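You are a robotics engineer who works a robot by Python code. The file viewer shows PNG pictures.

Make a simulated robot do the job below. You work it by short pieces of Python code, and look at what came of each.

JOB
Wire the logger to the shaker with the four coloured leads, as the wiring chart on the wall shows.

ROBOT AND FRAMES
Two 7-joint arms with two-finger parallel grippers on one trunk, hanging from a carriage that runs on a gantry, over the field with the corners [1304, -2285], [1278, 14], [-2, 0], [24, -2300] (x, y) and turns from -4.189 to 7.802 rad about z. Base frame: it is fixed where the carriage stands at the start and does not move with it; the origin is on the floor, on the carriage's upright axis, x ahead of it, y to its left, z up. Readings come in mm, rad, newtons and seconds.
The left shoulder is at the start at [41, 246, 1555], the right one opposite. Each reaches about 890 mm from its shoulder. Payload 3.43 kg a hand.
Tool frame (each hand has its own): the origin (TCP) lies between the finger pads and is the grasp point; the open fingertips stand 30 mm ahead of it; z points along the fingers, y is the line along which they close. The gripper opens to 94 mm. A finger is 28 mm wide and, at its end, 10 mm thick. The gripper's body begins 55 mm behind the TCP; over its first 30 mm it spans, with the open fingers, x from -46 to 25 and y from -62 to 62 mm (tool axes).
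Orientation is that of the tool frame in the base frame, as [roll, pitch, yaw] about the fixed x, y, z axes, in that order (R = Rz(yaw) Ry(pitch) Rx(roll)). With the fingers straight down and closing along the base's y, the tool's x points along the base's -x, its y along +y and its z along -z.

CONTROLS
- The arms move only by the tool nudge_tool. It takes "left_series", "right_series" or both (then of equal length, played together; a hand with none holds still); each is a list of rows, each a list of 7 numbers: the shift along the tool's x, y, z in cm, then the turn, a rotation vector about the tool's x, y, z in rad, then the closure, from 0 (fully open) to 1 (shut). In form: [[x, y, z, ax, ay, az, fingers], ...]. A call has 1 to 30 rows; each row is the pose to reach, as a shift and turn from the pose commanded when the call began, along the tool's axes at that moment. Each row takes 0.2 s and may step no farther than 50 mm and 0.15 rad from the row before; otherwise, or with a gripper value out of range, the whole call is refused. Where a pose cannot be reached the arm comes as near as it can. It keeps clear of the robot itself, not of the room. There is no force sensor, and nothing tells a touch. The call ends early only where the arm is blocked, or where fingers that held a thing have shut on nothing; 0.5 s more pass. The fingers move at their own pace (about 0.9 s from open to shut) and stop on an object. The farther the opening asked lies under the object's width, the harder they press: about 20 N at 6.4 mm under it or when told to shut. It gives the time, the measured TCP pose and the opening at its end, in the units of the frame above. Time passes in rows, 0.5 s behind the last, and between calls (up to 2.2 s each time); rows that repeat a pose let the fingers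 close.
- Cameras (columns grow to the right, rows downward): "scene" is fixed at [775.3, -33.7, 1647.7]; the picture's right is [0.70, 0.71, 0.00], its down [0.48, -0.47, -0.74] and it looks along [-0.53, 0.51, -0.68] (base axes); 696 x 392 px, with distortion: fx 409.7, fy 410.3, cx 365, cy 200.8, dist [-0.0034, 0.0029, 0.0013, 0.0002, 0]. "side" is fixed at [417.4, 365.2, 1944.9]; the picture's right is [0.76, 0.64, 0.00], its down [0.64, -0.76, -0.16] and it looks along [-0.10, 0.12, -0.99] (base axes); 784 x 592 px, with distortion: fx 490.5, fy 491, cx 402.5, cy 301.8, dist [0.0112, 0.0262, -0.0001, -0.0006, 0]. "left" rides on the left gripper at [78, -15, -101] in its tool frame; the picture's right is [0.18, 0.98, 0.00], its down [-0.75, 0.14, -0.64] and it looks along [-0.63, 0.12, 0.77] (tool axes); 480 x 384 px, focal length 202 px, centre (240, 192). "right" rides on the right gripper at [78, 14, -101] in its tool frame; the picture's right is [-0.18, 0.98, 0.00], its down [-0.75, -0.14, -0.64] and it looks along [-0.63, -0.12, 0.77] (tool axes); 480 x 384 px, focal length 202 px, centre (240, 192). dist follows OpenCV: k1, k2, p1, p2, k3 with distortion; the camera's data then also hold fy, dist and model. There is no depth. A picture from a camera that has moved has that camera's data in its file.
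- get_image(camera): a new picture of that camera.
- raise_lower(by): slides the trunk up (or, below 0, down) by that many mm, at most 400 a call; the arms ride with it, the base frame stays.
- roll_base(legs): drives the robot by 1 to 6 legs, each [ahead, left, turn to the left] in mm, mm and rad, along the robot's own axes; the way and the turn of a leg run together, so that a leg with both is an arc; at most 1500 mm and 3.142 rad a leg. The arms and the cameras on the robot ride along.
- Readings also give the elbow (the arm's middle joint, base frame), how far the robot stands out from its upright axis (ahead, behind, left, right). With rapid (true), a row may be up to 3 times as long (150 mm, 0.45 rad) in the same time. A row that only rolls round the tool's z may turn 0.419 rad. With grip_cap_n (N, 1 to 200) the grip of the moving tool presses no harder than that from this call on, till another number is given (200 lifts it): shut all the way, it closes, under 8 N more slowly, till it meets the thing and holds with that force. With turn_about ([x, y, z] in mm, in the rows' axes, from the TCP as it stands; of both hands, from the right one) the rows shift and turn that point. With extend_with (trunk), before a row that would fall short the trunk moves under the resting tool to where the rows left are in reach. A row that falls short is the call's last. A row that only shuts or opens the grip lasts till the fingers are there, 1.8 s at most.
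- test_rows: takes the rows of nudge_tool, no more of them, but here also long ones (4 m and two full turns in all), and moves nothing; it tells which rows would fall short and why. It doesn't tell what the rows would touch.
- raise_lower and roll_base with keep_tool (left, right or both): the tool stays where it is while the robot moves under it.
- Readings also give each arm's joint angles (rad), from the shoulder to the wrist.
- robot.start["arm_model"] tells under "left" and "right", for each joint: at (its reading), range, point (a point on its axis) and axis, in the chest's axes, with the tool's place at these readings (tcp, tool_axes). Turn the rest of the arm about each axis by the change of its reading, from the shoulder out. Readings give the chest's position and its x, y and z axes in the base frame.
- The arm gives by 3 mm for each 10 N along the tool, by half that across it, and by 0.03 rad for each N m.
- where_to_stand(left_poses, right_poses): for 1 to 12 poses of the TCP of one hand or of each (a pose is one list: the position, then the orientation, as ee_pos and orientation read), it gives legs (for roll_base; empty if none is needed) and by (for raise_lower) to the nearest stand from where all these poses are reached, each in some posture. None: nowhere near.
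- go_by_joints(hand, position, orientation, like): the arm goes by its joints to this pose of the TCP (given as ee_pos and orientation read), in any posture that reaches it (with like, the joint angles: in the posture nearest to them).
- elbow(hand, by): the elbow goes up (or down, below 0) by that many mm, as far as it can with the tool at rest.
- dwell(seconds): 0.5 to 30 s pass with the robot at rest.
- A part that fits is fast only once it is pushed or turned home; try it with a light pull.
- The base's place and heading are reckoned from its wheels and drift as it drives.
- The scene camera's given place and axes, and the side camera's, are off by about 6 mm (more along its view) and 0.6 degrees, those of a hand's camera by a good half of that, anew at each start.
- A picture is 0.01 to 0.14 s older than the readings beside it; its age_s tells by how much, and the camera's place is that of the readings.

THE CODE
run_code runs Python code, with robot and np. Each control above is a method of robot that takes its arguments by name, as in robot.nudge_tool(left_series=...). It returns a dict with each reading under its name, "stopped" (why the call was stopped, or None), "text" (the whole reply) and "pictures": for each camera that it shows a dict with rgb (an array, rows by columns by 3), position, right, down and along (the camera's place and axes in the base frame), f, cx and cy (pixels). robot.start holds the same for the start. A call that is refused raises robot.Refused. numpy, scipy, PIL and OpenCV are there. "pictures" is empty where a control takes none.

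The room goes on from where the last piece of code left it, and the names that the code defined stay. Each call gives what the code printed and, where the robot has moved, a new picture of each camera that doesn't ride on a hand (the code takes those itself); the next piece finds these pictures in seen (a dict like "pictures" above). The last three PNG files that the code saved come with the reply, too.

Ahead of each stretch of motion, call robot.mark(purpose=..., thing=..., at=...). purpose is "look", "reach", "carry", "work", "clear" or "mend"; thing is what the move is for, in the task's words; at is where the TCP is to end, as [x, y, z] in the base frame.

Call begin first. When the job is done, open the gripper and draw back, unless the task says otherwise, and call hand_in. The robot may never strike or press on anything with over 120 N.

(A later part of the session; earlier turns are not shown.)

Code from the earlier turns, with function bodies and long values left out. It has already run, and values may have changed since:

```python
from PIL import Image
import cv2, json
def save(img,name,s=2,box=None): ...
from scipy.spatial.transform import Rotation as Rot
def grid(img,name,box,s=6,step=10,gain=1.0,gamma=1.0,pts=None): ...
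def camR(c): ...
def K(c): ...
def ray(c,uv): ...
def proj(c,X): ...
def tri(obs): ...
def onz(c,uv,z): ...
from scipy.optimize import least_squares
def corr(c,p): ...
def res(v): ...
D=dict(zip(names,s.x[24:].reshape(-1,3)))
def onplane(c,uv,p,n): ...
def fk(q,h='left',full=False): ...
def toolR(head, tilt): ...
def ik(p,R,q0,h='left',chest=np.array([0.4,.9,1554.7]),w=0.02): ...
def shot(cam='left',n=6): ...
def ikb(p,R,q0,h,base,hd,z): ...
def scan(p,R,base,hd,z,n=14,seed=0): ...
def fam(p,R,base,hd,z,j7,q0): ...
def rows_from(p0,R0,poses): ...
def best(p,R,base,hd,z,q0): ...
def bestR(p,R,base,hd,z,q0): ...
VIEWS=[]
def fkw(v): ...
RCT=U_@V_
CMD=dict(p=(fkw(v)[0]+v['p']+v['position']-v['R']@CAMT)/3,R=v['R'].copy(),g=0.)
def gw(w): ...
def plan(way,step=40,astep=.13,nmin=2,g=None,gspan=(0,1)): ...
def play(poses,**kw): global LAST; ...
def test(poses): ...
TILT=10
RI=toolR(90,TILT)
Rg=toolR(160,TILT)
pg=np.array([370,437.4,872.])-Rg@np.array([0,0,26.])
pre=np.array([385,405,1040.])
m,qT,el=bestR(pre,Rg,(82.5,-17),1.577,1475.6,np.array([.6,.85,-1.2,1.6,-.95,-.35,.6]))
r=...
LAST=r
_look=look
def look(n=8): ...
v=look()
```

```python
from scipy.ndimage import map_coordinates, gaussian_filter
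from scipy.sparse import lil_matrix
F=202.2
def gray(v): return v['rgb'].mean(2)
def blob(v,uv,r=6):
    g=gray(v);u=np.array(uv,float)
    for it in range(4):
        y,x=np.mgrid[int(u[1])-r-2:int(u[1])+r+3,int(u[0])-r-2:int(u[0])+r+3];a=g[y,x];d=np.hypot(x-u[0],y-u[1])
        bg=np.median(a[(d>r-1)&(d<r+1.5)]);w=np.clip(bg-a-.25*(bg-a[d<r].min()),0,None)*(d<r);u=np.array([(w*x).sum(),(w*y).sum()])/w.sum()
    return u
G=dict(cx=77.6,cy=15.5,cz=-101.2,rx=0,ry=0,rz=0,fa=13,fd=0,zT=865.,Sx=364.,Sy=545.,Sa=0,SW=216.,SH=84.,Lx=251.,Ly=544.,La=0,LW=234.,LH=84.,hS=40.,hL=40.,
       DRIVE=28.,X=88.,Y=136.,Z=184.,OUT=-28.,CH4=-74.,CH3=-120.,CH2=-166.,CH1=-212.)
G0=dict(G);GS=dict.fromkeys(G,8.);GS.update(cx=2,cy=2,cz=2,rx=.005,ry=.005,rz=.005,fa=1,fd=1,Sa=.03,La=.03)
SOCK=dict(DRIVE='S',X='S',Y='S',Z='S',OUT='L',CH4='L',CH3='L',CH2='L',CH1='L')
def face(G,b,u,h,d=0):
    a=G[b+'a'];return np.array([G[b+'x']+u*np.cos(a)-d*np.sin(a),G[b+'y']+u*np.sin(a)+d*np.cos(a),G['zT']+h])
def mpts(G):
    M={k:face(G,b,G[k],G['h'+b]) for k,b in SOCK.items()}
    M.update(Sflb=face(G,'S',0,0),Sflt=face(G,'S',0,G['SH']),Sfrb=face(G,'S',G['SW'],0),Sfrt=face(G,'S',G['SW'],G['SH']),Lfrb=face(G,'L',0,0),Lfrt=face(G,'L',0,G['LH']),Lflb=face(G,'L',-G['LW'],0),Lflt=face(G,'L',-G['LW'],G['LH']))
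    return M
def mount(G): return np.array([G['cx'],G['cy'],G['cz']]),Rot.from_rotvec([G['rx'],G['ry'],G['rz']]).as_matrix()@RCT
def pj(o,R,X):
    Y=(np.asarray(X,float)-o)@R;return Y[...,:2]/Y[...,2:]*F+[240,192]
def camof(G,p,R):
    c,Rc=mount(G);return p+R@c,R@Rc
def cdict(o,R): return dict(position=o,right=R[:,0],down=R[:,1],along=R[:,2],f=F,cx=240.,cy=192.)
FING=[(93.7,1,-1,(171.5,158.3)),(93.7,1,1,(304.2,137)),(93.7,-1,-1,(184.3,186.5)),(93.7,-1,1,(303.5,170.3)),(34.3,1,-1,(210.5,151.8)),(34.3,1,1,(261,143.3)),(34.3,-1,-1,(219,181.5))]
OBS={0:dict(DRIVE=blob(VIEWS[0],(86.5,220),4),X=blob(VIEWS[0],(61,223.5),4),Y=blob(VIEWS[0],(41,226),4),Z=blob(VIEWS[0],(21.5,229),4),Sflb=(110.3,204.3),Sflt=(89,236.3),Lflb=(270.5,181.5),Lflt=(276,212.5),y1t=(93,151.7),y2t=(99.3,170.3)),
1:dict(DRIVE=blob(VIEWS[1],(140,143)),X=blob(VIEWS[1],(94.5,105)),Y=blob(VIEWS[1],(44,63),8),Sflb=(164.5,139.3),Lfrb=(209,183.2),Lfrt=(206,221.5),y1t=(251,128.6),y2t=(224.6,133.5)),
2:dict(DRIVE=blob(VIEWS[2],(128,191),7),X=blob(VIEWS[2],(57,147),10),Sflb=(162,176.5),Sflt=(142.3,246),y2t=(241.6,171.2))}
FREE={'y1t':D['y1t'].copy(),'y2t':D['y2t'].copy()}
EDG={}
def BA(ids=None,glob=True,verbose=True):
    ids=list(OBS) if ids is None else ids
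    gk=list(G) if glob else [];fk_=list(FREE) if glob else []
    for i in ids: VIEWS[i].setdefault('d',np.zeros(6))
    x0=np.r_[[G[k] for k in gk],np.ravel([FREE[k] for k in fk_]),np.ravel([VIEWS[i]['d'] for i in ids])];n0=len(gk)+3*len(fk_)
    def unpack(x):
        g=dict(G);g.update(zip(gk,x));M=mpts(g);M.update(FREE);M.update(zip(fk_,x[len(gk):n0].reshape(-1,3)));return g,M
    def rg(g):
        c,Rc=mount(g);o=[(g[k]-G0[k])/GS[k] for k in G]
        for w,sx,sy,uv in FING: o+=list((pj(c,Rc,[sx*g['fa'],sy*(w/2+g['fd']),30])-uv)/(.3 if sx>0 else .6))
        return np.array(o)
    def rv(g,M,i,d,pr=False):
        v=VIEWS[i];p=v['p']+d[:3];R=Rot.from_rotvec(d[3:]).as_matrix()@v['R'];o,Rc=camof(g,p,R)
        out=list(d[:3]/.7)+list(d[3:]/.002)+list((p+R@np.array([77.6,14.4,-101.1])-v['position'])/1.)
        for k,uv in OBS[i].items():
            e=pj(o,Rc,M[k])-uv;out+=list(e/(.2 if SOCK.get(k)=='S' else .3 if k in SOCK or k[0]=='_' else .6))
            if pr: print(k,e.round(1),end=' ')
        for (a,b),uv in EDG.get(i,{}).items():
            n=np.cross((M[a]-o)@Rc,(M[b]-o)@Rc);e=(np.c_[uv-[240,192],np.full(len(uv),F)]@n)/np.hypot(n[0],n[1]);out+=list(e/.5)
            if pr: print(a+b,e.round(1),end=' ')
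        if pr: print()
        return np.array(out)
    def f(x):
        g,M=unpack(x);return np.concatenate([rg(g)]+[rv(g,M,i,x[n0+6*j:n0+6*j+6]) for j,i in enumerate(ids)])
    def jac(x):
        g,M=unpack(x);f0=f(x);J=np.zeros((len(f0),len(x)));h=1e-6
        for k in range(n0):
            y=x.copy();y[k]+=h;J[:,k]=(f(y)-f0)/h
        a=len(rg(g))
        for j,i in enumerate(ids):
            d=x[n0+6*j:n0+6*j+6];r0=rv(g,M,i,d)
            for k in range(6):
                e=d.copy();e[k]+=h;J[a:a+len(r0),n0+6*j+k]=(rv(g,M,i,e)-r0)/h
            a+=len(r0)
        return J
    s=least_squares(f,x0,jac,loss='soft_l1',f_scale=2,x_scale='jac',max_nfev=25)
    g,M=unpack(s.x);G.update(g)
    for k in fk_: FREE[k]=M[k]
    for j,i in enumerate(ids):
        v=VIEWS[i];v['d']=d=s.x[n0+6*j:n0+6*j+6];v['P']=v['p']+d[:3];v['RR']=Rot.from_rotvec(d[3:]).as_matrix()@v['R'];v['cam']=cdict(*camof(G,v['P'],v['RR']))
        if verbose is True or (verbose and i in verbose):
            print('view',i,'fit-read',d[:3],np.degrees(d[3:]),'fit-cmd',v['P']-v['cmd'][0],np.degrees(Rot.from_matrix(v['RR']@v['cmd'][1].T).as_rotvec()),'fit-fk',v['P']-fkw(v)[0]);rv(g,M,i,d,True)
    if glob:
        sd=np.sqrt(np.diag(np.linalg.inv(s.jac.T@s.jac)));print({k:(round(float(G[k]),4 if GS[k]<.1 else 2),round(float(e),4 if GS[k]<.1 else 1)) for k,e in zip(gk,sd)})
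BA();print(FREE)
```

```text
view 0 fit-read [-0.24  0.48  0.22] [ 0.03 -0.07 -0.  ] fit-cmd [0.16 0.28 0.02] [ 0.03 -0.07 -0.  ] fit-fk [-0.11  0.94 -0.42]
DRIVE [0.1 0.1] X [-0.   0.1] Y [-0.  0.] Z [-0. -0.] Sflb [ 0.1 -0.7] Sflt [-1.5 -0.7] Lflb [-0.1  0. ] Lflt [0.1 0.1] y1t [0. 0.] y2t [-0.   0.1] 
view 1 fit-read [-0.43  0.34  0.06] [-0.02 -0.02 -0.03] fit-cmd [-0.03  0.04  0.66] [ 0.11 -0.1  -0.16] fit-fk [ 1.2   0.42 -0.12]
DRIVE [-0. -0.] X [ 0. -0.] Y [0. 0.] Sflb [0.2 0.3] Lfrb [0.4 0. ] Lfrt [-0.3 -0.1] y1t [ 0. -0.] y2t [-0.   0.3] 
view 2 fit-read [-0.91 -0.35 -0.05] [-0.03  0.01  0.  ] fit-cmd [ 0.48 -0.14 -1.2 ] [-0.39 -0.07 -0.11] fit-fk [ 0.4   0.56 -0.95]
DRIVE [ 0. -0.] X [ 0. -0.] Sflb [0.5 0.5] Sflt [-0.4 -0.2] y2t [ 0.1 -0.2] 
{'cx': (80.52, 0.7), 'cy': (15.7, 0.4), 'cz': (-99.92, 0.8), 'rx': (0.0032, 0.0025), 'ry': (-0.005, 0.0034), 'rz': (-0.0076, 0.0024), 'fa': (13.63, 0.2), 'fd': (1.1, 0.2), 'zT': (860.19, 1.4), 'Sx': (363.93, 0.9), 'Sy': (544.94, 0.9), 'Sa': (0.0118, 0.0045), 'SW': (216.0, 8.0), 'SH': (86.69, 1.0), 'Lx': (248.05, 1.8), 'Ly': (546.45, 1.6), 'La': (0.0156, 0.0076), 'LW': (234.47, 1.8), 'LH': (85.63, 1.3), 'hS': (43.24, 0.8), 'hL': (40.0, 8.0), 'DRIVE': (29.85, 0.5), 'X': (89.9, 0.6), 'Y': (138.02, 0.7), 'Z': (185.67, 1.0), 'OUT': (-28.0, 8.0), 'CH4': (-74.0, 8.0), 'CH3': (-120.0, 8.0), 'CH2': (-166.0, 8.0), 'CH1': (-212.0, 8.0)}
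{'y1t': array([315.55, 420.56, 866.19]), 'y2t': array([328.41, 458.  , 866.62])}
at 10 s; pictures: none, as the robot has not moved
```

```python
JACK=dict(Lp=28.,rp=2.3,Lc=9.,rc=6.8,Lb=30.,rb=7.);RCA=dict(Lp=9.,rp=1.7,Lc=9.,rc=6.8,Lb=30.,rb=7.)
def gmask(v,m=2):
    c,Rc=mount(G);M=np.zeros((384,480),np.uint8);h=v['w']/2+G['fd']
    cv2.fillPoly(M,[np.array([[104,250],[365,221],[480,384],[30,384]])],1)
    for s in (-1,1):
        for (a,y0,y1,z0,z1) in ((13.6,0,10.5,5,30),(14,-1,16,-60,7)):
            pts=pj(c,Rc,[[x,s*(h+y),z] for x in (-a,a) for y in (y0,y1) for z in (z0,z1)])
            cv2.fillConvexPoly(M,cv2.convexHull(np.round(pts*16).astype(np.int32)),1,shift=4)
    return cv2.dilate(M,np.ones((2*m+1,2*m+1),np.uint8)) if m else M
def dirv(hd,pit): return np.array([np.cos(hd)*np.cos(pit),np.sin(hd)*np.cos(pit),np.sin(pit)])
def plugpts(o,x,g):
    # x: shoulder position, heading, pitch -> edge points, tangents
    S=np.array(x[:3]);d=dirv(x[3],x[4]);w=o-S;w=w-(w@d)*d;dist=np.linalg.norm(w);w/=dist;b=np.cross(d,w);Pn=[];Tn=[];lab=[]
    def arc(s,r,l,an):
        for a in an: Pn.append(S+s*d+r*(np.cos(a)*w+np.sin(a)*b));Tn.append(-np.sin(a)*w+np.cos(a)*b);lab.append(l)
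    def sil(ss,r,l):
        a=np.arccos(r/dist)
        for s in ss:
            for sg in (-1,1): Pn.append(S+s*d+r*(np.cos(a)*w+sg*np.sin(a)*b));Tn.append(d);lab.append(l)
    arc(-g['Lb'],g['rb'],'rear',np.linspace(-.8,.8,7));arc(-g['Lc'],g['rb'],'mid',np.linspace(-.8,.8,7));arc(0,g['rc'],'front',[-.9,-.7,-.5,.5,.7,.9])
    sil(np.linspace(-g['Lb']+3,-g['Lc']-2,5),g['rb'],'body');sil([-g['Lc']+3,-3],g['rc'],'col')
    sil(np.arange(g['Lp']-2.5,6,-3.),g['rp'],'pin');arc(g['Lp'],g['rp']*.7,'tip',[-.3,0,.3])
    return np.array(Pn),np.array(Tn),lab
def edge_search(img,uv,n,rng):
    t=np.arange(-rng-1,rng+1.01,.25);pts=uv[:,None]+t[None,:,None]*n[:,None]
    pr=np.stack([map_coordinates(img[...,k],[pts[...,1],pts[...,0]],order=3,mode='nearest',prefilter=False) for k in range(3)],-1)
    gm=np.linalg.norm(pr[:,4:]-pr[:,:-4],axis=-1);tt=t[2:-2];out=[];ok=[]
    for j in range(len(uv)):
        a=gm[j];pk=[k for k in range(1,len(a)-1) if a[k]>=a[k-1] and a[k]>a[k+1]]
        if not pk: out.append(0);ok.append(0);continue
        k=max(pk,key=lambda k:a[k]*np.exp(-.5*(tt[k]/rng)**2));out.append(tt[k]+.25*.5*(a[k-1]-a[k+1])/(a[k-1]-2*a[k]+a[k+1]));ok.append(a[k])
    return uv+np.array(out)[:,None]*n,np.array(ok)
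def vis(v,uv,m=2):
    M=gmask(v,m);u=np.round(uv).astype(int);ok=(u[:,0]>3)&(u[:,0]<476)&(u[:,1]>3)&(u[:,1]<380);ok[ok]&=M[u[ok,1],u[ok,0]]==0;return ok
def cam_(v): return v['cam']['position'],camR(v['cam'])
def fitplug(items,xs,g,free=(),sig=(5,5,1,.2,.01),rngs=(4,3,2,1.5,1.5),camf=cam_,skip=()):
    # items: (plug index, view)
    xs=np.array(xs,float);x0=xs.copy();g=dict(g);g0=dict(g)
    for rng in rngs:
        E=[]
        for k,v in items:
            o,R=camf(v);Pn,Tn,lab=plugpts(o,xs[k],g);uv=pj(o,R,Pn);t=pj(o,R,Pn+.1*Tn)-uv;t/=np.linalg.norm(t,axis=1)[:,None];n=t[:,::-1]*[1,-1]
            e,st=edge_search(v['rgb'],uv,n,rng);w=np.clip(st/15,0,1)*(st>4)*vis(v,uv,1)*np.array([l not in skip for l in lab]);E.append((e,n,w,lab))
        def f(z):
            X=z[:xs.size].reshape(-1,5);gg=dict(g);gg.update(zip(free,z[xs.size:]));out=[((X-x0)/sig).ravel(),[(gg[k]-g0[k])/2 for k in free]]
            for (k,v),(e,n,w,lab) in zip(items,E):
                o,R=camf(v);Pn=plugpts(o,X[k],gg)[0]
                if len(Pn)!=len(e): Pn=plugpts(o,X[k],{**gg,'Lp':g['Lp']})[0]
                out.append(((pj(o,R,Pn)-e)*n).sum(1)*w/.4)
            return np.concatenate(out)
        s=least_squares(f,np.r_[xs.ravel(),[g[k] for k in free]],loss='cauchy',f_scale=1.5,x_scale='jac');xs=s.x[:xs.size].reshape(-1,5);g.update(zip(free,s.x[xs.size:]))
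    return xs,g,np.sqrt(np.mean(s.fun**2))*.4
def showplug(v,x,g,name,camf=cam_,extra=None,s=10,half=45,gamma=.7):
    o,R=camf(v);uv=pj(o,R,plugpts(o,x,g)[0]);c=uv.mean(0).astype(int)
    if extra is not None: uv=np.r_[uv,extra]
    grid(v['rgb'],name,(max(0,c[0]-half),max(0,c[1]-half),min(480,c[0]+half),min(384,c[1]+half)),s,gamma=gamma,pts=uv)
h=np.radians(160)
xs,JK,e=fitplug([(0,VIEWS[1]),(0,VIEWS[2]),(1,VIEWS[1]),(1,VIEWS[2])],[[*(FREE[k]-28*dirv(h,0)),h,0] for k in ('y2t','y1t')],JACK,free=('Lp','rp','Lc','rc','Lb','rb'),sig=(5,5,3,.2,.01))
print(xs*[1,1,1,57.3,57.3],JK,e);XY=xs
showplug(VIEWS[2],xs[0],JK,'a.png')
def guess(v,rear,front,z=867.2):
    a=onz(v['cam'],rear,z);b=onz(v['cam'],front,z);h=np.arctan2(*(b-a)[1::-1]);return np.array([*((a+b)/2+15*dirv(h,0)),h%(2*np.pi),0])
x2,RC,e=fitplug([(0,VIEWS[1]),(0,VIEWS[2]),(1,VIEWS[1]),(1,VIEWS[2]),(2,VIEWS[1]),(2,VIEWS[2])],[guess(VIEWS[1],(278,54),(298,67)),guess(VIEWS[1],(301,12),(323,30)),guess(VIEWS[1],(363,91),(367.5,107))],RCA,free=('Lc','rc','Lb','rb'),sig=(5,5,3,.2,.01),skip=('tip','pin'))
print(x2*[1,1,1,57.3,57.3],RC,e)
showplug(VIEWS[2],x2[0],RC,'b.png')
```

```text
[[355.71 447.9  866.39 161.95   0.01]
 [342.42 410.54 865.91 161.63  -0.09]] {'Lp': np.float64(29.499998873650334), 'rp': np.float64(1.8237946638582312), 'Lc': np.float64(9.318621092861584), 'rc': np.float64(6.473070526920481), 'Lb': np.float64(29.564786315784733), 'rb': np.float64(7.012189615309835)} 0.2666742861544361
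[[360.07 336.63 866.36 213.26   0.02]
 [381.62 304.48 866.91 212.55  -0.19]
 [263.84 270.01 866.17 187.57   0.83]] {'Lp': 9.0, 'rp': 1.7, 'Lc': np.float64(8.803202685140832), 'rc': np.float64(6.883398779098275), 'Lb': np.float64(28.398935695972735), 'rb': np.float64(6.724435174989085)} 0.3111720288562725
at 10 s; pictures: a.png, b.png
```

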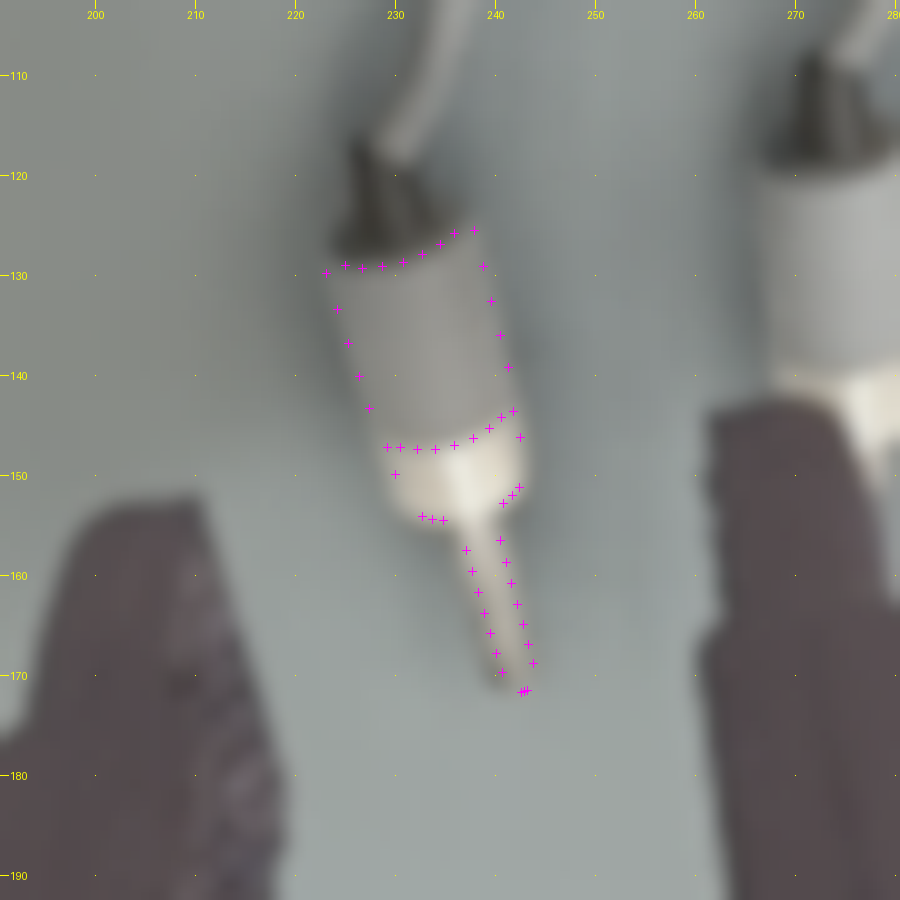

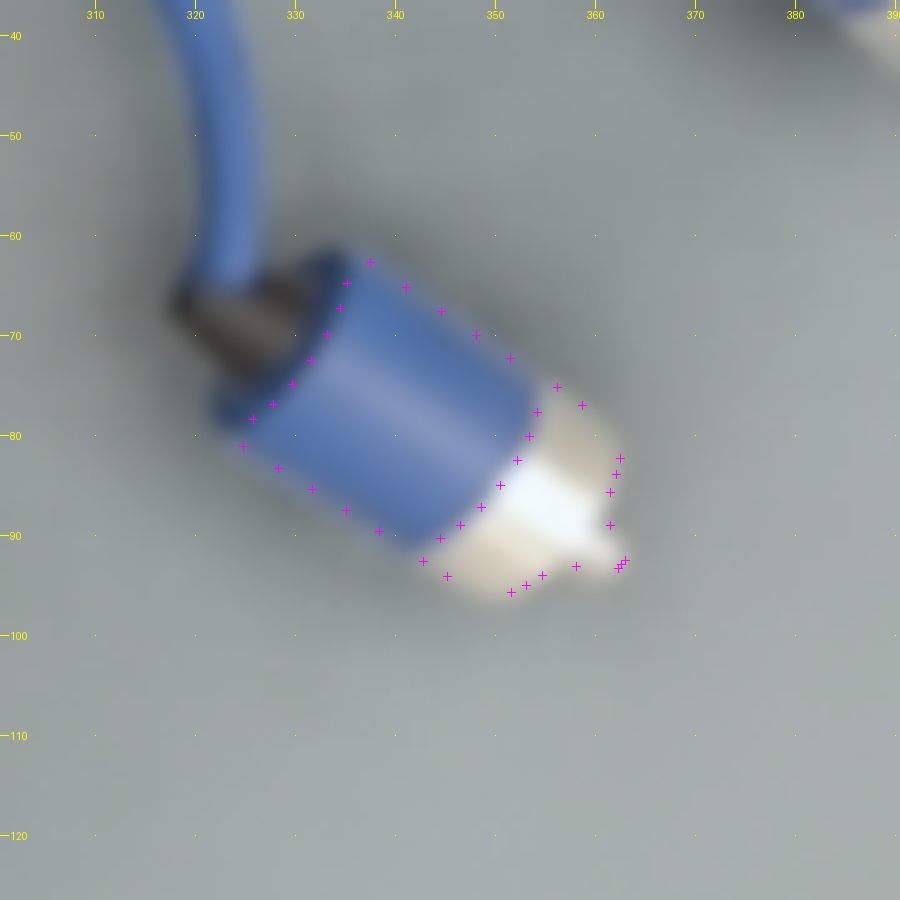

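```python
ZP=866.4
def grasp_pose(x,back=17.5,zt=26.3):
    R=toolR(np.degrees(x[3]),TILT);return np.array([x[0],x[1],ZP])-back*dirv(x[3],0)-R@np.array([0,0,zt]),R
x=XY[0].copy();x[3]=np.radians(161.5)
pg,Rg=grasp_pose(x)
play(plan([(pg+[0,0,22],Rg),(pg+[-.3,0,.8],Rg)],step=14,g=gw(31)))
v=look();i=len(VIEWS)-1
o,R=camof(G,v['p'],v['R']);M=mpts(G)
grid(v['rgb'],'a.png',(0,0,480,290),3,step=20,gamma=.7,pts=pj(o,R,[M[k] for k in ('DRIVE','X','Sflb','Lfrb')]))
```

```text
t 11.5 cmd [376.34 440.89 893.1 ] err [1.16 0.31 0.2 ] rot [-0.31 -0.11 -0.25] w 31.6 q [1.0, 0.796, -1.737, 1.339, -0.789, -0.129, 0.799] el [550.4, 243.1, 1333.6] chest 1475.3
view 3 cam in tool [  76.45   16.05 -101.72] [-0.07 -0.15 -0.25]
at 12 s; pictures: scene, side, a.png
```

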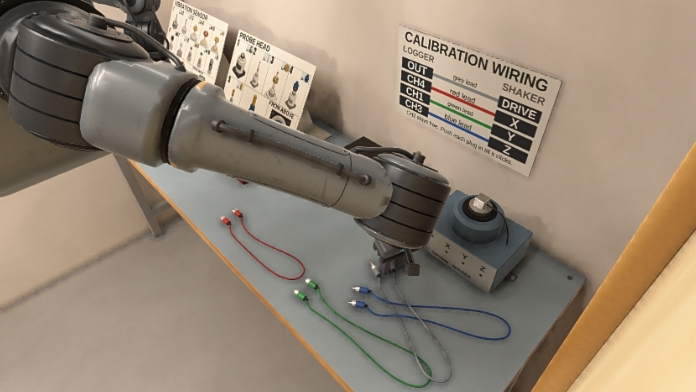

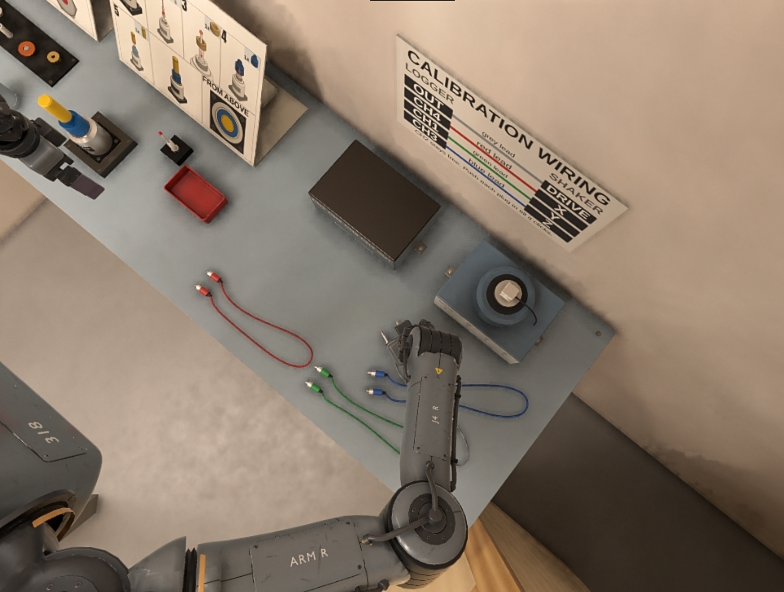

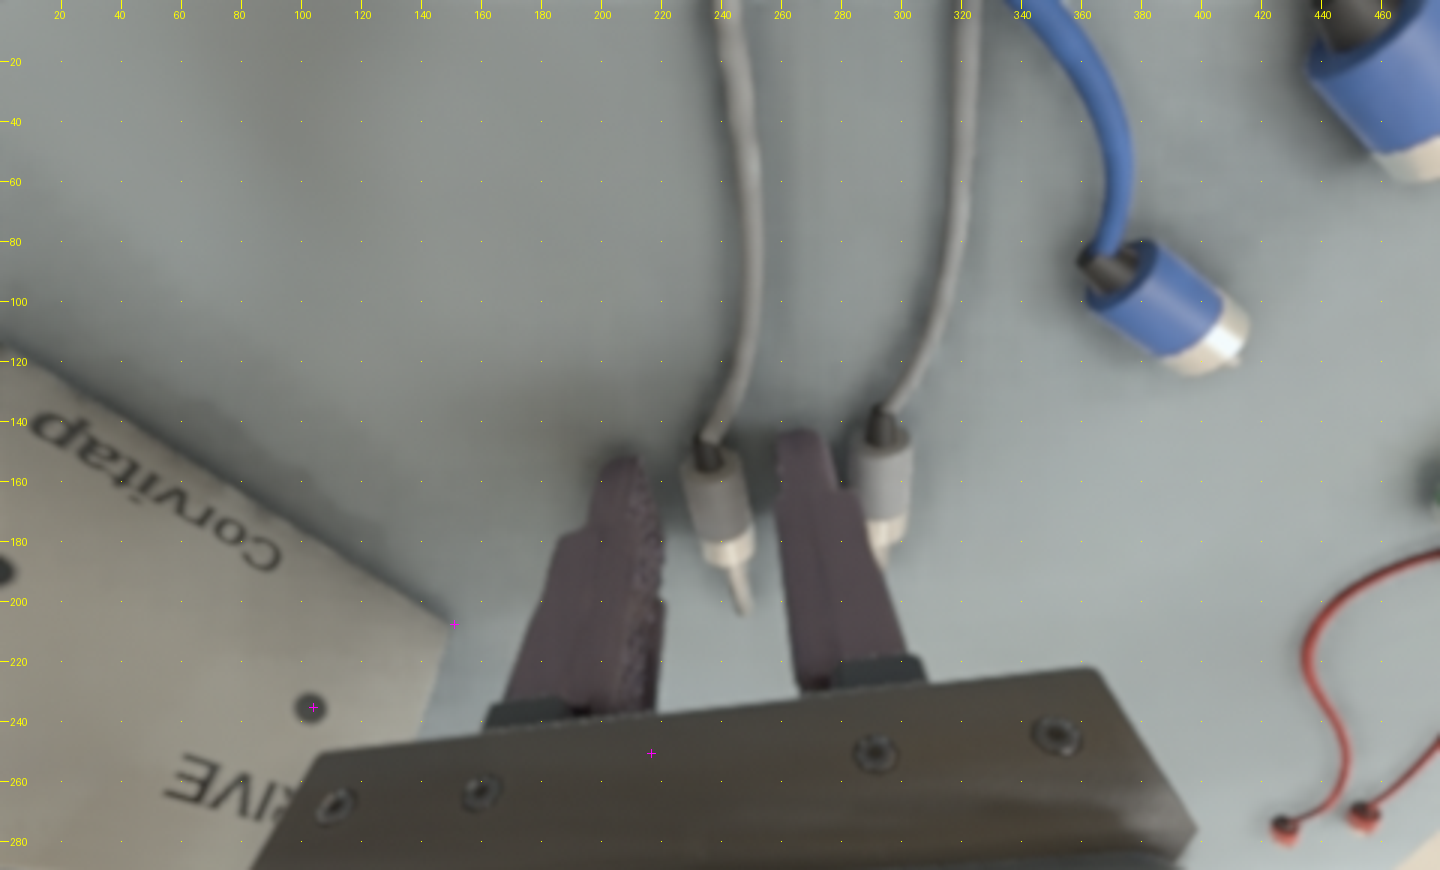

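```python
EDGES=[('Sflb','Sfrb'),('Sflt','Sfrt'),('Sflb','Sflt'),('Sfrb','Sfrt'),('Lflb','Lfrb'),('Lflb','Lflt'),('Lfrb','Lfrt')]
def autoobs(i,rng=3,skip=(),keep=True):
    v=VIEWS[i];o,R=cam_(v) if 'cam' in v else camof(G,v['p'],v['R']);M=mpts(G);OBS.setdefault(i,{});EDG[i]={}
    for k in ('DRIVE','X','Y','Z'):
        if k in skip or k in USED: continue
        dep=(M[k]-o)@R[:,2];uv=pj(o,R,M[k])
        if dep<40: continue
        rim=pj(o,R,M[k]+3.3*np.array([[np.cos(a),0,np.sin(a)] for a in np.arange(8)*np.pi/4]));r=int(np.linalg.norm(rim-uv,axis=1).max()+3.5)
        if vis(v,uv+(r+1)*np.array([[1,0],[-1,0],[0,1],[0,-1]]),0).all(): OBS[i][k]=blob(v,uv,r)
    for a,b in EDGES:
        if a+b in skip: continue
        X=M[a]+np.linspace(.04,.96,60)[:,None]*(M[b]-M[a]);X=X[(X-o)@R[:,2]>40]
        if not len(X): continue
        uv=pj(o,R,X);uv=uv[vis(v,uv,6)]
        if len(uv)<4 or np.linalg.norm(uv[0]-uv[-1])<12: continue
        t=uv[-1]-uv[0];t/=np.linalg.norm(t);n=np.tile(t[::-1]*[1,-1],(len(uv),1));e,st=edge_search(v['rgb'],uv,n,rng)
        off=((e-uv)*n).sum(1);s=(uv-uv[0])@t;ok=st>6
        if ok.sum()<4: continue
        c=least_squares(lambda c:(c[0]+c[1]*s/100-off)[ok],[np.median(off[ok]),0],loss='cauchy',f_scale=.2).x;ok&=np.abs(c[0]+c[1]*s/100-off)<.5
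        if ok.sum()<4: continue
        e=e[ok];EDG[i][(a,b)]=e[np.unique(np.linspace(0,len(e)-1,5).round().astype(int))]
USED=set()
for i in range(4): autoobs(i)
OBS[3]['y2t']=(247.3,204.7)
BA()
xs,JK2,e=fitplug([(k,VIEWS[i]) for k in (0,1) for i in (1,2,3)],XY,JK,free=('Lp','rp','Lc','rc','Lb','rb'),sig=(5,5,3,.2,.01));print(xs*[1,1,1,57.3,57.3],JK2,e)
v=VIEWS[3];print('shoulder in tool',v['RR'].T@(xs[0,:3]-v['P']),v['RR'].T@dirv(*xs[0,3:]),'corner z',(v['P']+v['RR']@[13.6,0,30])[2])
showplug(v,xs[0],JK2,'a.png')
```

```text
view 0 fit-read [-0.27  0.55  0.08] [ 0.04 -0.03  0.03] fit-cmd [ 0.13  0.35 -0.12] [ 0.04 -0.03  0.03] fit-fk [-0.14  1.01 -0.55]
DRIVE [0.5 0.2] X [0.1 0.2] Y [-0.   0.1] Z [0.  0.1] Sflb [ 0.4 -0.4] Sflt [-1.2 -0.2] Lflb [ 0.2 -0.5] Lflt [ 0.6 -0.2] y1t [-0. -0.] y2t [-0.2  0.1] SflbSfrb [-0.1  0.   0.2  0.1 -0.4] SfltSfrt [-0.3 -0.1 -0.5 -0.4 -0.3] SflbSflt [-0.4 -0.4 -0.4 -0.4 -0.4] SfrbSfrt [-0.5 -0.1  0.2  0.   0.2] LflbLfrb [-0.1 -0.   0.5  0.2  0.3] LflbLflt [ 0.1 -0.1 -0.1 -0.1 -0.3] 
view 1 fit-read [-0.5   0.55  0.21] [ 0.02  0.   -0.06] fit-cmd [-0.1   0.25  0.81] [ 0.14 -0.08 -0.19] fit-fk [1.12 0.63 0.04]
DRIVE [-0.1  0.1] X [-0.1  0. ] Y [-0.   0.1] Sflb [0.1 0.8] Lfrb [ 0.9 -0.2] Lfrt [0.3 0. ] y1t [-0.  0.] y2t [0.2 0.4] SflbSfrb [-0.2  0.1  0.1 -0.5 -0.4] SfltSfrt [-0.3 -0.2 -0.  -0.4 -0.1] SflbSflt [-0.4 -0.1 -0.1  0.  -0.1] LflbLfrb [-0.   0.1  0.3 -0.3 -0.4] LfrbLfrt [-0.5  0.1 -0.1 -0.2 -0.1] 
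view 2 fit-read [-1.03 -0.39  0.3 ] [-0.02  0.04 -0.01] fit-cmd [ 0.37 -0.18 -0.84] [-0.39 -0.04 -0.13] fit-fk [ 0.29  0.51 -0.6 ]
DRIVE [-0.1 -0. ] X [ 0. -0.] Sflb [0.2 1.1] Sflt [-0.6  0.5] y2t [ 0.1 -0. ] SflbSfrb [-0.1 -0.1 -0.  -0.1 -0.1] SfltSfrt [-0.2 -0.1 -0.2  0.   0.3] SflbSflt [ 0.4 -0.1 -0.2  0.3  0.1] 
view 3 fit-read [-0.29 -0.58 -0.13] [ 0.   -0.09  0.01] fit-cmd [ 0.88 -0.28  0.07] [-0.31 -0.2  -0.24] fit-fk [0.23 0.14 0.07]
DRIVE [ 0.  -0.2] y2t [-0.1 -0.2] SflbSfrb [-0.1  0.1  0.5  0.1  0.1] SfltSfrt [-0.1 -0.1 -0.1  0.2  0.3] SflbSflt [ 0.2  0.3 -0.1 -0.2  0.1] 
{'cx': (80.62, 0.6), 'cy': (15.52, 0.4), 'cz': (-99.83, 0.8), 'rx': (0.0024, 0.0021), 'ry': (-0.0058, 0.0026), 'rz': (-0.0085, 0.0024), 'fa': (13.63, 0.2), 'fd': (1.09, 0.2), 'zT': (860.12, 1.0), 'Sx': (362.82, 0.8), 'Sy': (546.27, 0.7), 'Sa': (0.0098, 0.0037), 'SW': (213.73, 1.4), 'SH': (87.0, 0.4), 'Lx': (247.21, 1.3), 'Ly': (545.85, 1.0), 'La': (0.0164, 0.0055), 'LW': (234.91, 1.2), 'LH': (86.3, 1.0), 'hS': (42.6, 0.3), 'hL': (40.0, 8.0), 'DRIVE': (30.19, 0.2), 'X': (90.65, 0.4), 'Y': (138.9, 0.5), 'Z': (186.15, 0.8), 'OUT': (-28.0, 8.0), 'CH4': (-74.0, 8.0), 'CH3': (-120.0, 8.0), 'CH2': (-166.0, 8.0), 'CH1': (-212.0, 8.0)}
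[[354.95 448.14 865.   162.02   0.12]
 [342.23 410.59 865.46 161.19  -0.07]] {'Lp': np.float64(30.362045687630786), 'rp': np.float64(1.8555959478805926), 'Lc': np.float64(9.015718113391587), 'rc': np.float64(7.069378792487816), 'Lb': np.float64(29.325204456468445), 'rb': np.float64(7.192840393769243)} 0.31839886382727606
shoulder in tool [-18.42  -0.08  31.73] [-0.99  0.01  0.17] corner z 861.3077438409329
at 12 s; pictures: a.png
```

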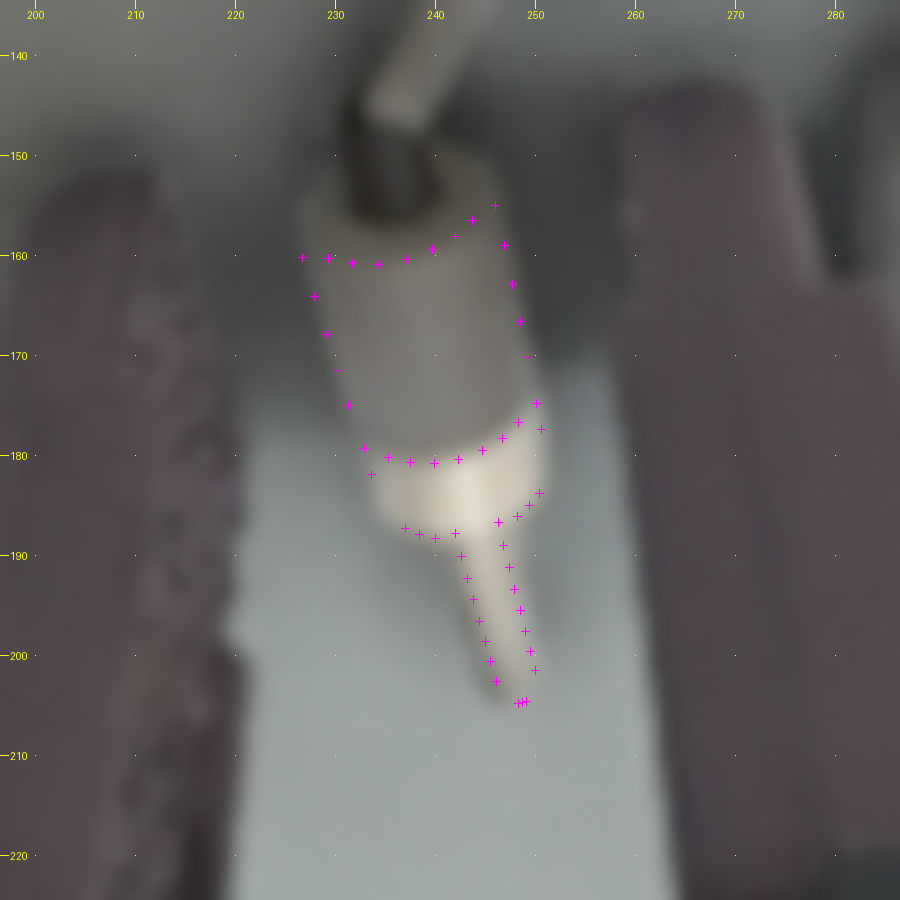

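```python
def jointfit(ids,plugs,rngs=(2,1.5,1.5),useG=True):
    # plugs: name -> (x, kind, view ids); refines views, globals, plug places, one shared height
    gk=list(G);nm=list(plugs);geo=dict(Lp=29.5,Lc=9.,rc=7.,Lb=29.,rb=7.,rp=1.85,Lc2=9.,Lb2=29.,rb2=7.,rc2=7.,Lp2=9.,ZP=866.3);ek=list(geo)
    z=np.r_[[G[k] for k in gk],list(geo.values()),np.ravel([VIEWS[i]['d'] for i in ids]),np.ravel([plugs[n][0][[0,1,3]] for n in nm])]
    def un(z):
        g=dict(zip(gk,z));a=len(gk);e=dict(zip(ek,z[a:]));a+=len(ek);d=z[a:a+6*len(ids)].reshape(-1,6);X=z[a+6*len(ids):].reshape(-1,3)
        C={i:(VIEWS[i]['p']+dd[:3],Rot.from_rotvec(dd[3:]).as_matrix()@VIEWS[i]['R']) for i,dd in zip(ids,d)}
        GE={'J':e,'R':dict(Lp=e['Lp2'],rp=1.7,Lc=e['Lc2'],Lb=e['Lb2'],rb=e['rb2'],rc=e['rc2'])}
        return g,e,d,C,{n:np.array([x[0],x[1],e['ZP'],x[2],0]) for n,x in zip(nm,X)},GE
    def pp(o,x,g):
        Pn,Tn,lab=plugpts(o,x,g);k=np.array([l!='pin' for l in lab]);return Pn[k],Tn[k]
    for rng in rngs:
        g,e,d,C,X,GE=un(z);E={}
        for n in nm:
            for i in plugs[n][2]:
                v=VIEWS[i];o,R=camof(g,*C[i]);Pn,Tn=pp(o,X[n],GE[plugs[n][1]]);uv=pj(o,R,Pn);t=pj(o,R,Pn+.1*Tn)-uv;t/=np.linalg.norm(t,axis=1)[:,None];nn=t[:,::-1]*[1,-1]
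                ee,st=edge_search(v['rgb'],uv,nn,rng);E[n,i]=(ee,nn,np.clip(st/15,0,1)*(st>4)*vis(v,uv,2))
        def f(z):
            g,e,d,C,X,GE=un(z);M=mpts(g);c,Rc=mount(g);out=[[(g[k]-G0[k])/GS[k] for k in G],[(e[k]-geo[k])/3 for k in ek]]
            for w,sx,sy,uv in FING: out.append((pj(c,Rc,[sx*g['fa'],sy*(w/2+g['fd']),30])-uv)/(.3 if sx>0 else .6))
            for i,dd in zip(ids,d):
                p,R=C[i];o,Rc=camof(g,p,R);out+=[dd[:3]/.7,dd[3:]/.002,p+R@np.array([77.6,14.4,-101.1])-VIEWS[i]['position']]
                for k,uv in OBS[i].items():
                    if k in M: out.append((pj(o,Rc,M[k])-uv)/(.2 if k in SOCK else .8))
                for (a,b),uv in EDG[i].items():
                    n=np.cross((M[a]-o)@Rc,(M[b]-o)@Rc);out.append((np.c_[uv-[240,192],np.full(len(uv),F)]@n)/np.hypot(n[0],n[1])/.5)
            for (n,i),(ee,nn,w) in E.items():
                o,Rc=camof(g,*C[i]);out.append(((pj(o,Rc,pp(o,X[n],GE[plugs[n][1]])[0])-ee)*nn).sum(1)*w/.6)
            return np.concatenate(out)
        s=least_squares(f,z,loss='soft_l1',f_scale=1,x_scale='jac',max_nfev=12);z=s.x
    sd=np.sqrt(np.diag(np.linalg.inv(s.jac.T@s.jac)));return un(z),sd
PL={'y2':(XY[0],'J',(1,2,3)),'y1':(XY[1],'J',(1,2,3)),'b2':(x2[0],'R',(1,2,3)),'b1':(x2[1],'R',(1,2)),'g2':(x2[2],'R',(1,2))}
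(g,e,d,C,X,GE),sd=jointfit([0,1,2,3],PL,rngs=(3,2,1.5))
print({k:round(float(x),3) for k,x in g.items()});print({k:round(float(x),2) for k,x in e.items()});print(d*[1,1,1,57,57,57]);print(X)
p,R=C[3];print(R.T@(X['y2'][:3]-p),(p+R@[13.6,0,30])[2],'lift',g['zT']+g['hS']-e['ZP'])
```

```text
{'cx': 80.548, 'cy': 15.599, 'cz': -99.821, 'rx': 0.003, 'ry': -0.005, 'rz': -0.009, 'fa': 13.594, 'fd': 1.083, 'zT': 860.546, 'Sx': 363.05, 'Sy': 546.044, 'Sa': 0.009, 'SW': 213.776, 'SH': 86.698, 'Lx': 247.798, 'Ly': 545.288, 'La': 0.016, 'LW': 235.275, 'LH': 86.18, 'hS': 42.37, 'hL': 40.0, 'DRIVE': 30.133, 'X': 90.61, 'Y': 138.898, 'Z': 186.196, 'OUT': -28.0, 'CH4': -74.0, 'CH3': -120.0, 'CH2': -166.0, 'CH1': -212.0}
{'Lp': 29.76, 'Lc': 9.09, 'rc': 6.93, 'Lb': 29.3, 'rb': 7.13, 'rp': 2.34, 'Lc2': 8.74, 'Lb2': 28.5, 'rb2': 6.76, 'rc2': 6.94, 'Lp2': 8.59, 'ZP': 866.18}
[[-0.16  0.52  0.07  0.04 -0.03  0.  ]
 [-0.46  0.31  0.27  0.01 -0.03 -0.08]
 [-0.76 -0.5   0.25 -0.01  0.03  0.05]
 [-0.47 -0.17 -0.17  0.01 -0.05 -0.01]]
{'y2': array([355.94, 448.12, 866.18,   2.81,   0.  ]), 'y1': array([342.87, 410.79, 866.18,   2.8 ,   0.  ]), 'b2': array([359.94, 336.62, 866.18,   3.71,   0.  ]), 'b1': array([381.34, 304.23, 866.18,   3.73,   0.  ]), 'g2': array([264.19, 269.71, 866.18,   3.28,   0.  ])}
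[-17.37  -0.04  30.32] 861.2558570613909 lift 36.73186701616464
at 12 s; pictures: none, as the robot has not moved
```

```python
G.update(g);ZP=866.2;JK=dict(Lp=29.7,rp=1.85,Lc=9.05,rc=6.95,Lb=29.3,rb=7.05);RC=dict(Lp=8.7,rp=1.6,Lc=8.8,rc=6.95,Lb=28.5,rb=6.85);XP=X
for i in range(4):
    v=VIEWS[i];v['d']=d[i];v['P'],v['RR']=C[i];v['cam']=cdict(*camof(G,*C[i]))
p=CMD['p']+[0,0,-1.4]
play([(p,CMD['R'],gw(24)),(p,CMD['R'],1.)])
v=look()
def tcam(v): return mount(G)
def intool(x,p,R):
    d=R.T@dirv(x[3],x[4]);return np.array([*(R.T@(x[:3]-p)),np.arctan2(d[1],d[0])%(2*np.pi),np.arcsin(d[2])])
def locate(i=None,**kw):
    i=len(VIEWS)-1 if i is None else i
    autoobs(i,**kw);BA([i],False,False);autoobs(i,**{**kw,'rng':1.5});BA([i],False)
locate();H=intool(XP['y2'],v['P'],v['RR']);print(H*[1,1,1,57.3,57.3])
showplug(v,H,JK,'a.png',camf=tcam)
```

```text
t 12.4 cmd [376.34 440.89 891.7 ] err [-0.34  0.91  0.6 ] rot [ 0.15  0.34 -0.13] w 13.2 q [0.995, 0.798, -1.735, 1.337, -0.777, -0.127, 0.794] el [548.4, 238.7, 1330.1] chest 1475.2
view 4 cam in tool [  76.83   14.63 -100.07] [ 0.07 -0.03 -0.  ]
view 4 fit-read [ 1.01 -0.26 -0.44] [-0.02 -0.06 -0.04] fit-cmd [0.67 0.64 0.16] [ 0.13  0.28 -0.17] fit-fk [0.1  0.07 0.06]
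DRIVE [-0.  -0.5] SflbSfrb [-0.2  0.   0.3  0.2  0. ] SfltSfrt [0.1 0.  0.  0.3 0.4] SflbSflt [ 0.4  0.1  0.4 -0.2  0.1] 
[-17.12   0.52  29.21 180.51  10.31]
at 12 s; pictures: scene, side, a.png
```

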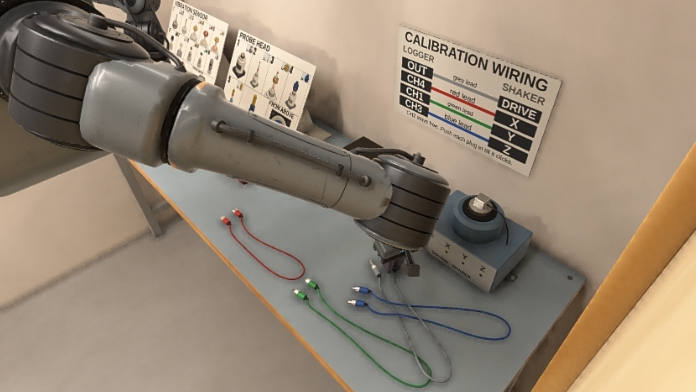

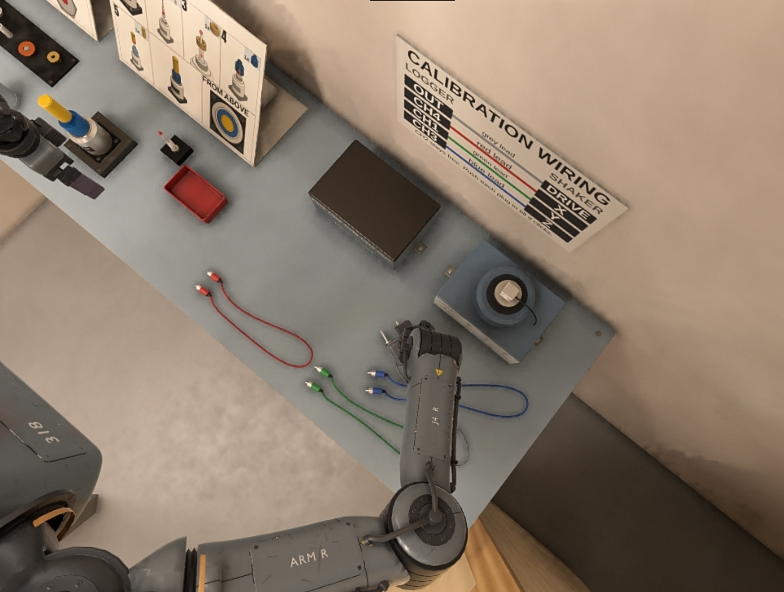

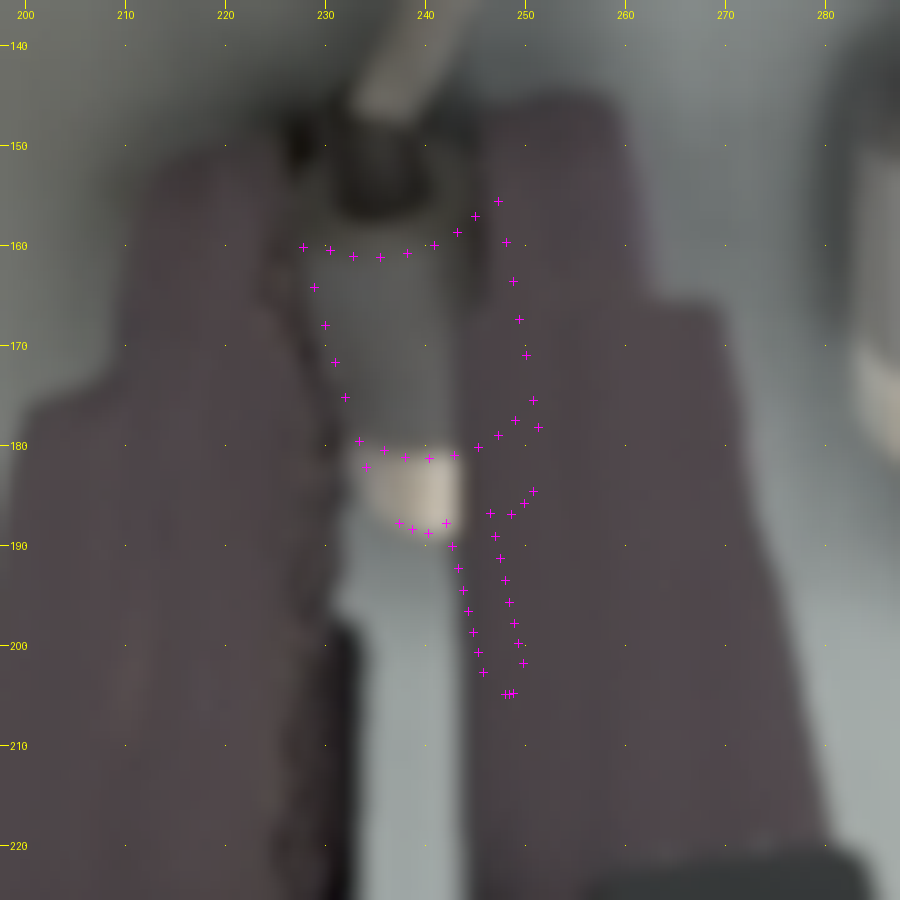

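```python
Hf,_,e=fitplug([(0,v)],[[H[0],0,H[2],np.pi,H[4]]],JK,sig=(1,.5,.05,.005,.002),rngs=(1.5,1.5),camf=tcam,skip=('pin','tip'));print(Hf*[1,1,1,57.3,57.3],e)
HELD=dict(H=np.array([Hf[0,0],0,H[2],np.pi,H[4]]),g=JK,ref=len(VIEWS)-1)
def ins_pose(sock,gap,du=0,dz=0):
    # gap: distance of the pin's tip in front of the face (negative: inside)
    b=SOCK[sock];H=HELD['H'];R=toolR(90+np.degrees(G[b+'a']),np.degrees(H[4]));tip=H[:3]+HELD['g']['Lp']*dirv(H[3],H[4])
    return face(G,b,G[sock]+du,G['h'+b]+dz,-gap)-R@tip,R
def tiperr(sock,v,p=None,R=None):
    b=SOCK[sock];H=HELD['H'];p=v['P'] if p is None else p;R=v['RR'] if R is None else R
    d=R@dirv(H[3],H[4]);t=p+R@H[:3]+HELD['g']['Lp']*d;Rb=Rot.from_euler('z',G[b+'a']).as_matrix()
    return Rb.T@(t-mpts(G)[sock]),np.degrees((Rb.T@d)[[0,2]])
def report(sock,name='a.png'):
    v=VIEWS[-1];print('tip-socket (u,depth,z), angles: vision',*tiperr(sock,v),' fk',*tiperr(sock,v,*fkw(v)),' cmd',*tiperr(sock,v,*v['cmd']))
    o,R=cam_(v);M=mpts(G);pts=[pj(o,R,x) for x in M.values() if (x-o)@R[:,2]>30]+[p for e in EDG[len(VIEWS)-1].values() for p in e]
    grid(v['rgb'],name,(0,60,480,330),3,step=20,gamma=.7,pts=pts)
def pair(i,j,name='b.png',box=(210,135,270,225)):
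    ims=[]
    for k in (i,j):
        grid(VIEWS[k]['rgb'],'/tmp/t.png',box,10,gamma=.6);ims.append(np.array(Image.open('/tmp/t.png')))
    Image.fromarray(np.hstack(ims)).save(name)
p1,R1=ins_pose('DRIVE',26);p2,_=ins_pose('DRIVE',10)
robot.mark(purpose='carry',thing='grey lead plug to shaker DRIVE',at=ins_pose('DRIVE',-29.7)[0].tolist())
play(plan([(CMD['p']+[0,1,22],CMD['R']),(p1,R1),(p2,R1)],step=14))
v=look();locate(skip=('DRIVE',));report('DRIVE');pair(HELD['ref'],len(VIEWS)-1)
```

```text
[[-16.78   0.03  29.21 180.01  10.31]] 0.026886318057143595
t 17.2 cmd [393.77 484.9  928.65] err [ 0.93  1.2  -0.15] rot [-0.11  0.09  0.38] w 13.2 q [0.913, 0.801, -1.464, 1.363, -0.915, -0.421, 1.946] el [547.2, 232.1, 1321.8] chest 1475.6
view 5 cam in tool [  78.59   17.17 -101.59] [ 0.12 -0.11  0.05]
view 5 fit-read [-1.28  0.08 -0.85] [-0.08  0.09  0.05] fit-cmd [-0.35  1.28 -1.  ] [-0.19  0.18  0.43] fit-fk [-0.06  0.4  -0.48]
Y [-0.5 -0.2] Z [-0.  -0.2] SflbSfrb [-0.3 -0.7 -0.7 -0.4 -0.4] SfltSfrt [0.4 0.4 0.3 0.3 0.2] SfrbSfrt [0.6 0.9 1.  0.5 0.7] LflbLfrb [0.1 0.1 0.1 0.1 0.1] LfrbLfrt [-0.4  0.  -0.2  0.   0.2] 
tip-socket (u,depth,z), angles: vision [-0.81 -8.8  -1.17] [-0.43 -0.19]  fk [-0.58 -9.14 -0.58] [-0.3  -0.07]  cmd [ -0. -10.   0.] [-0. -0.]
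at 17 s; pictures: scene, side, a.png, t.png, b.png
```

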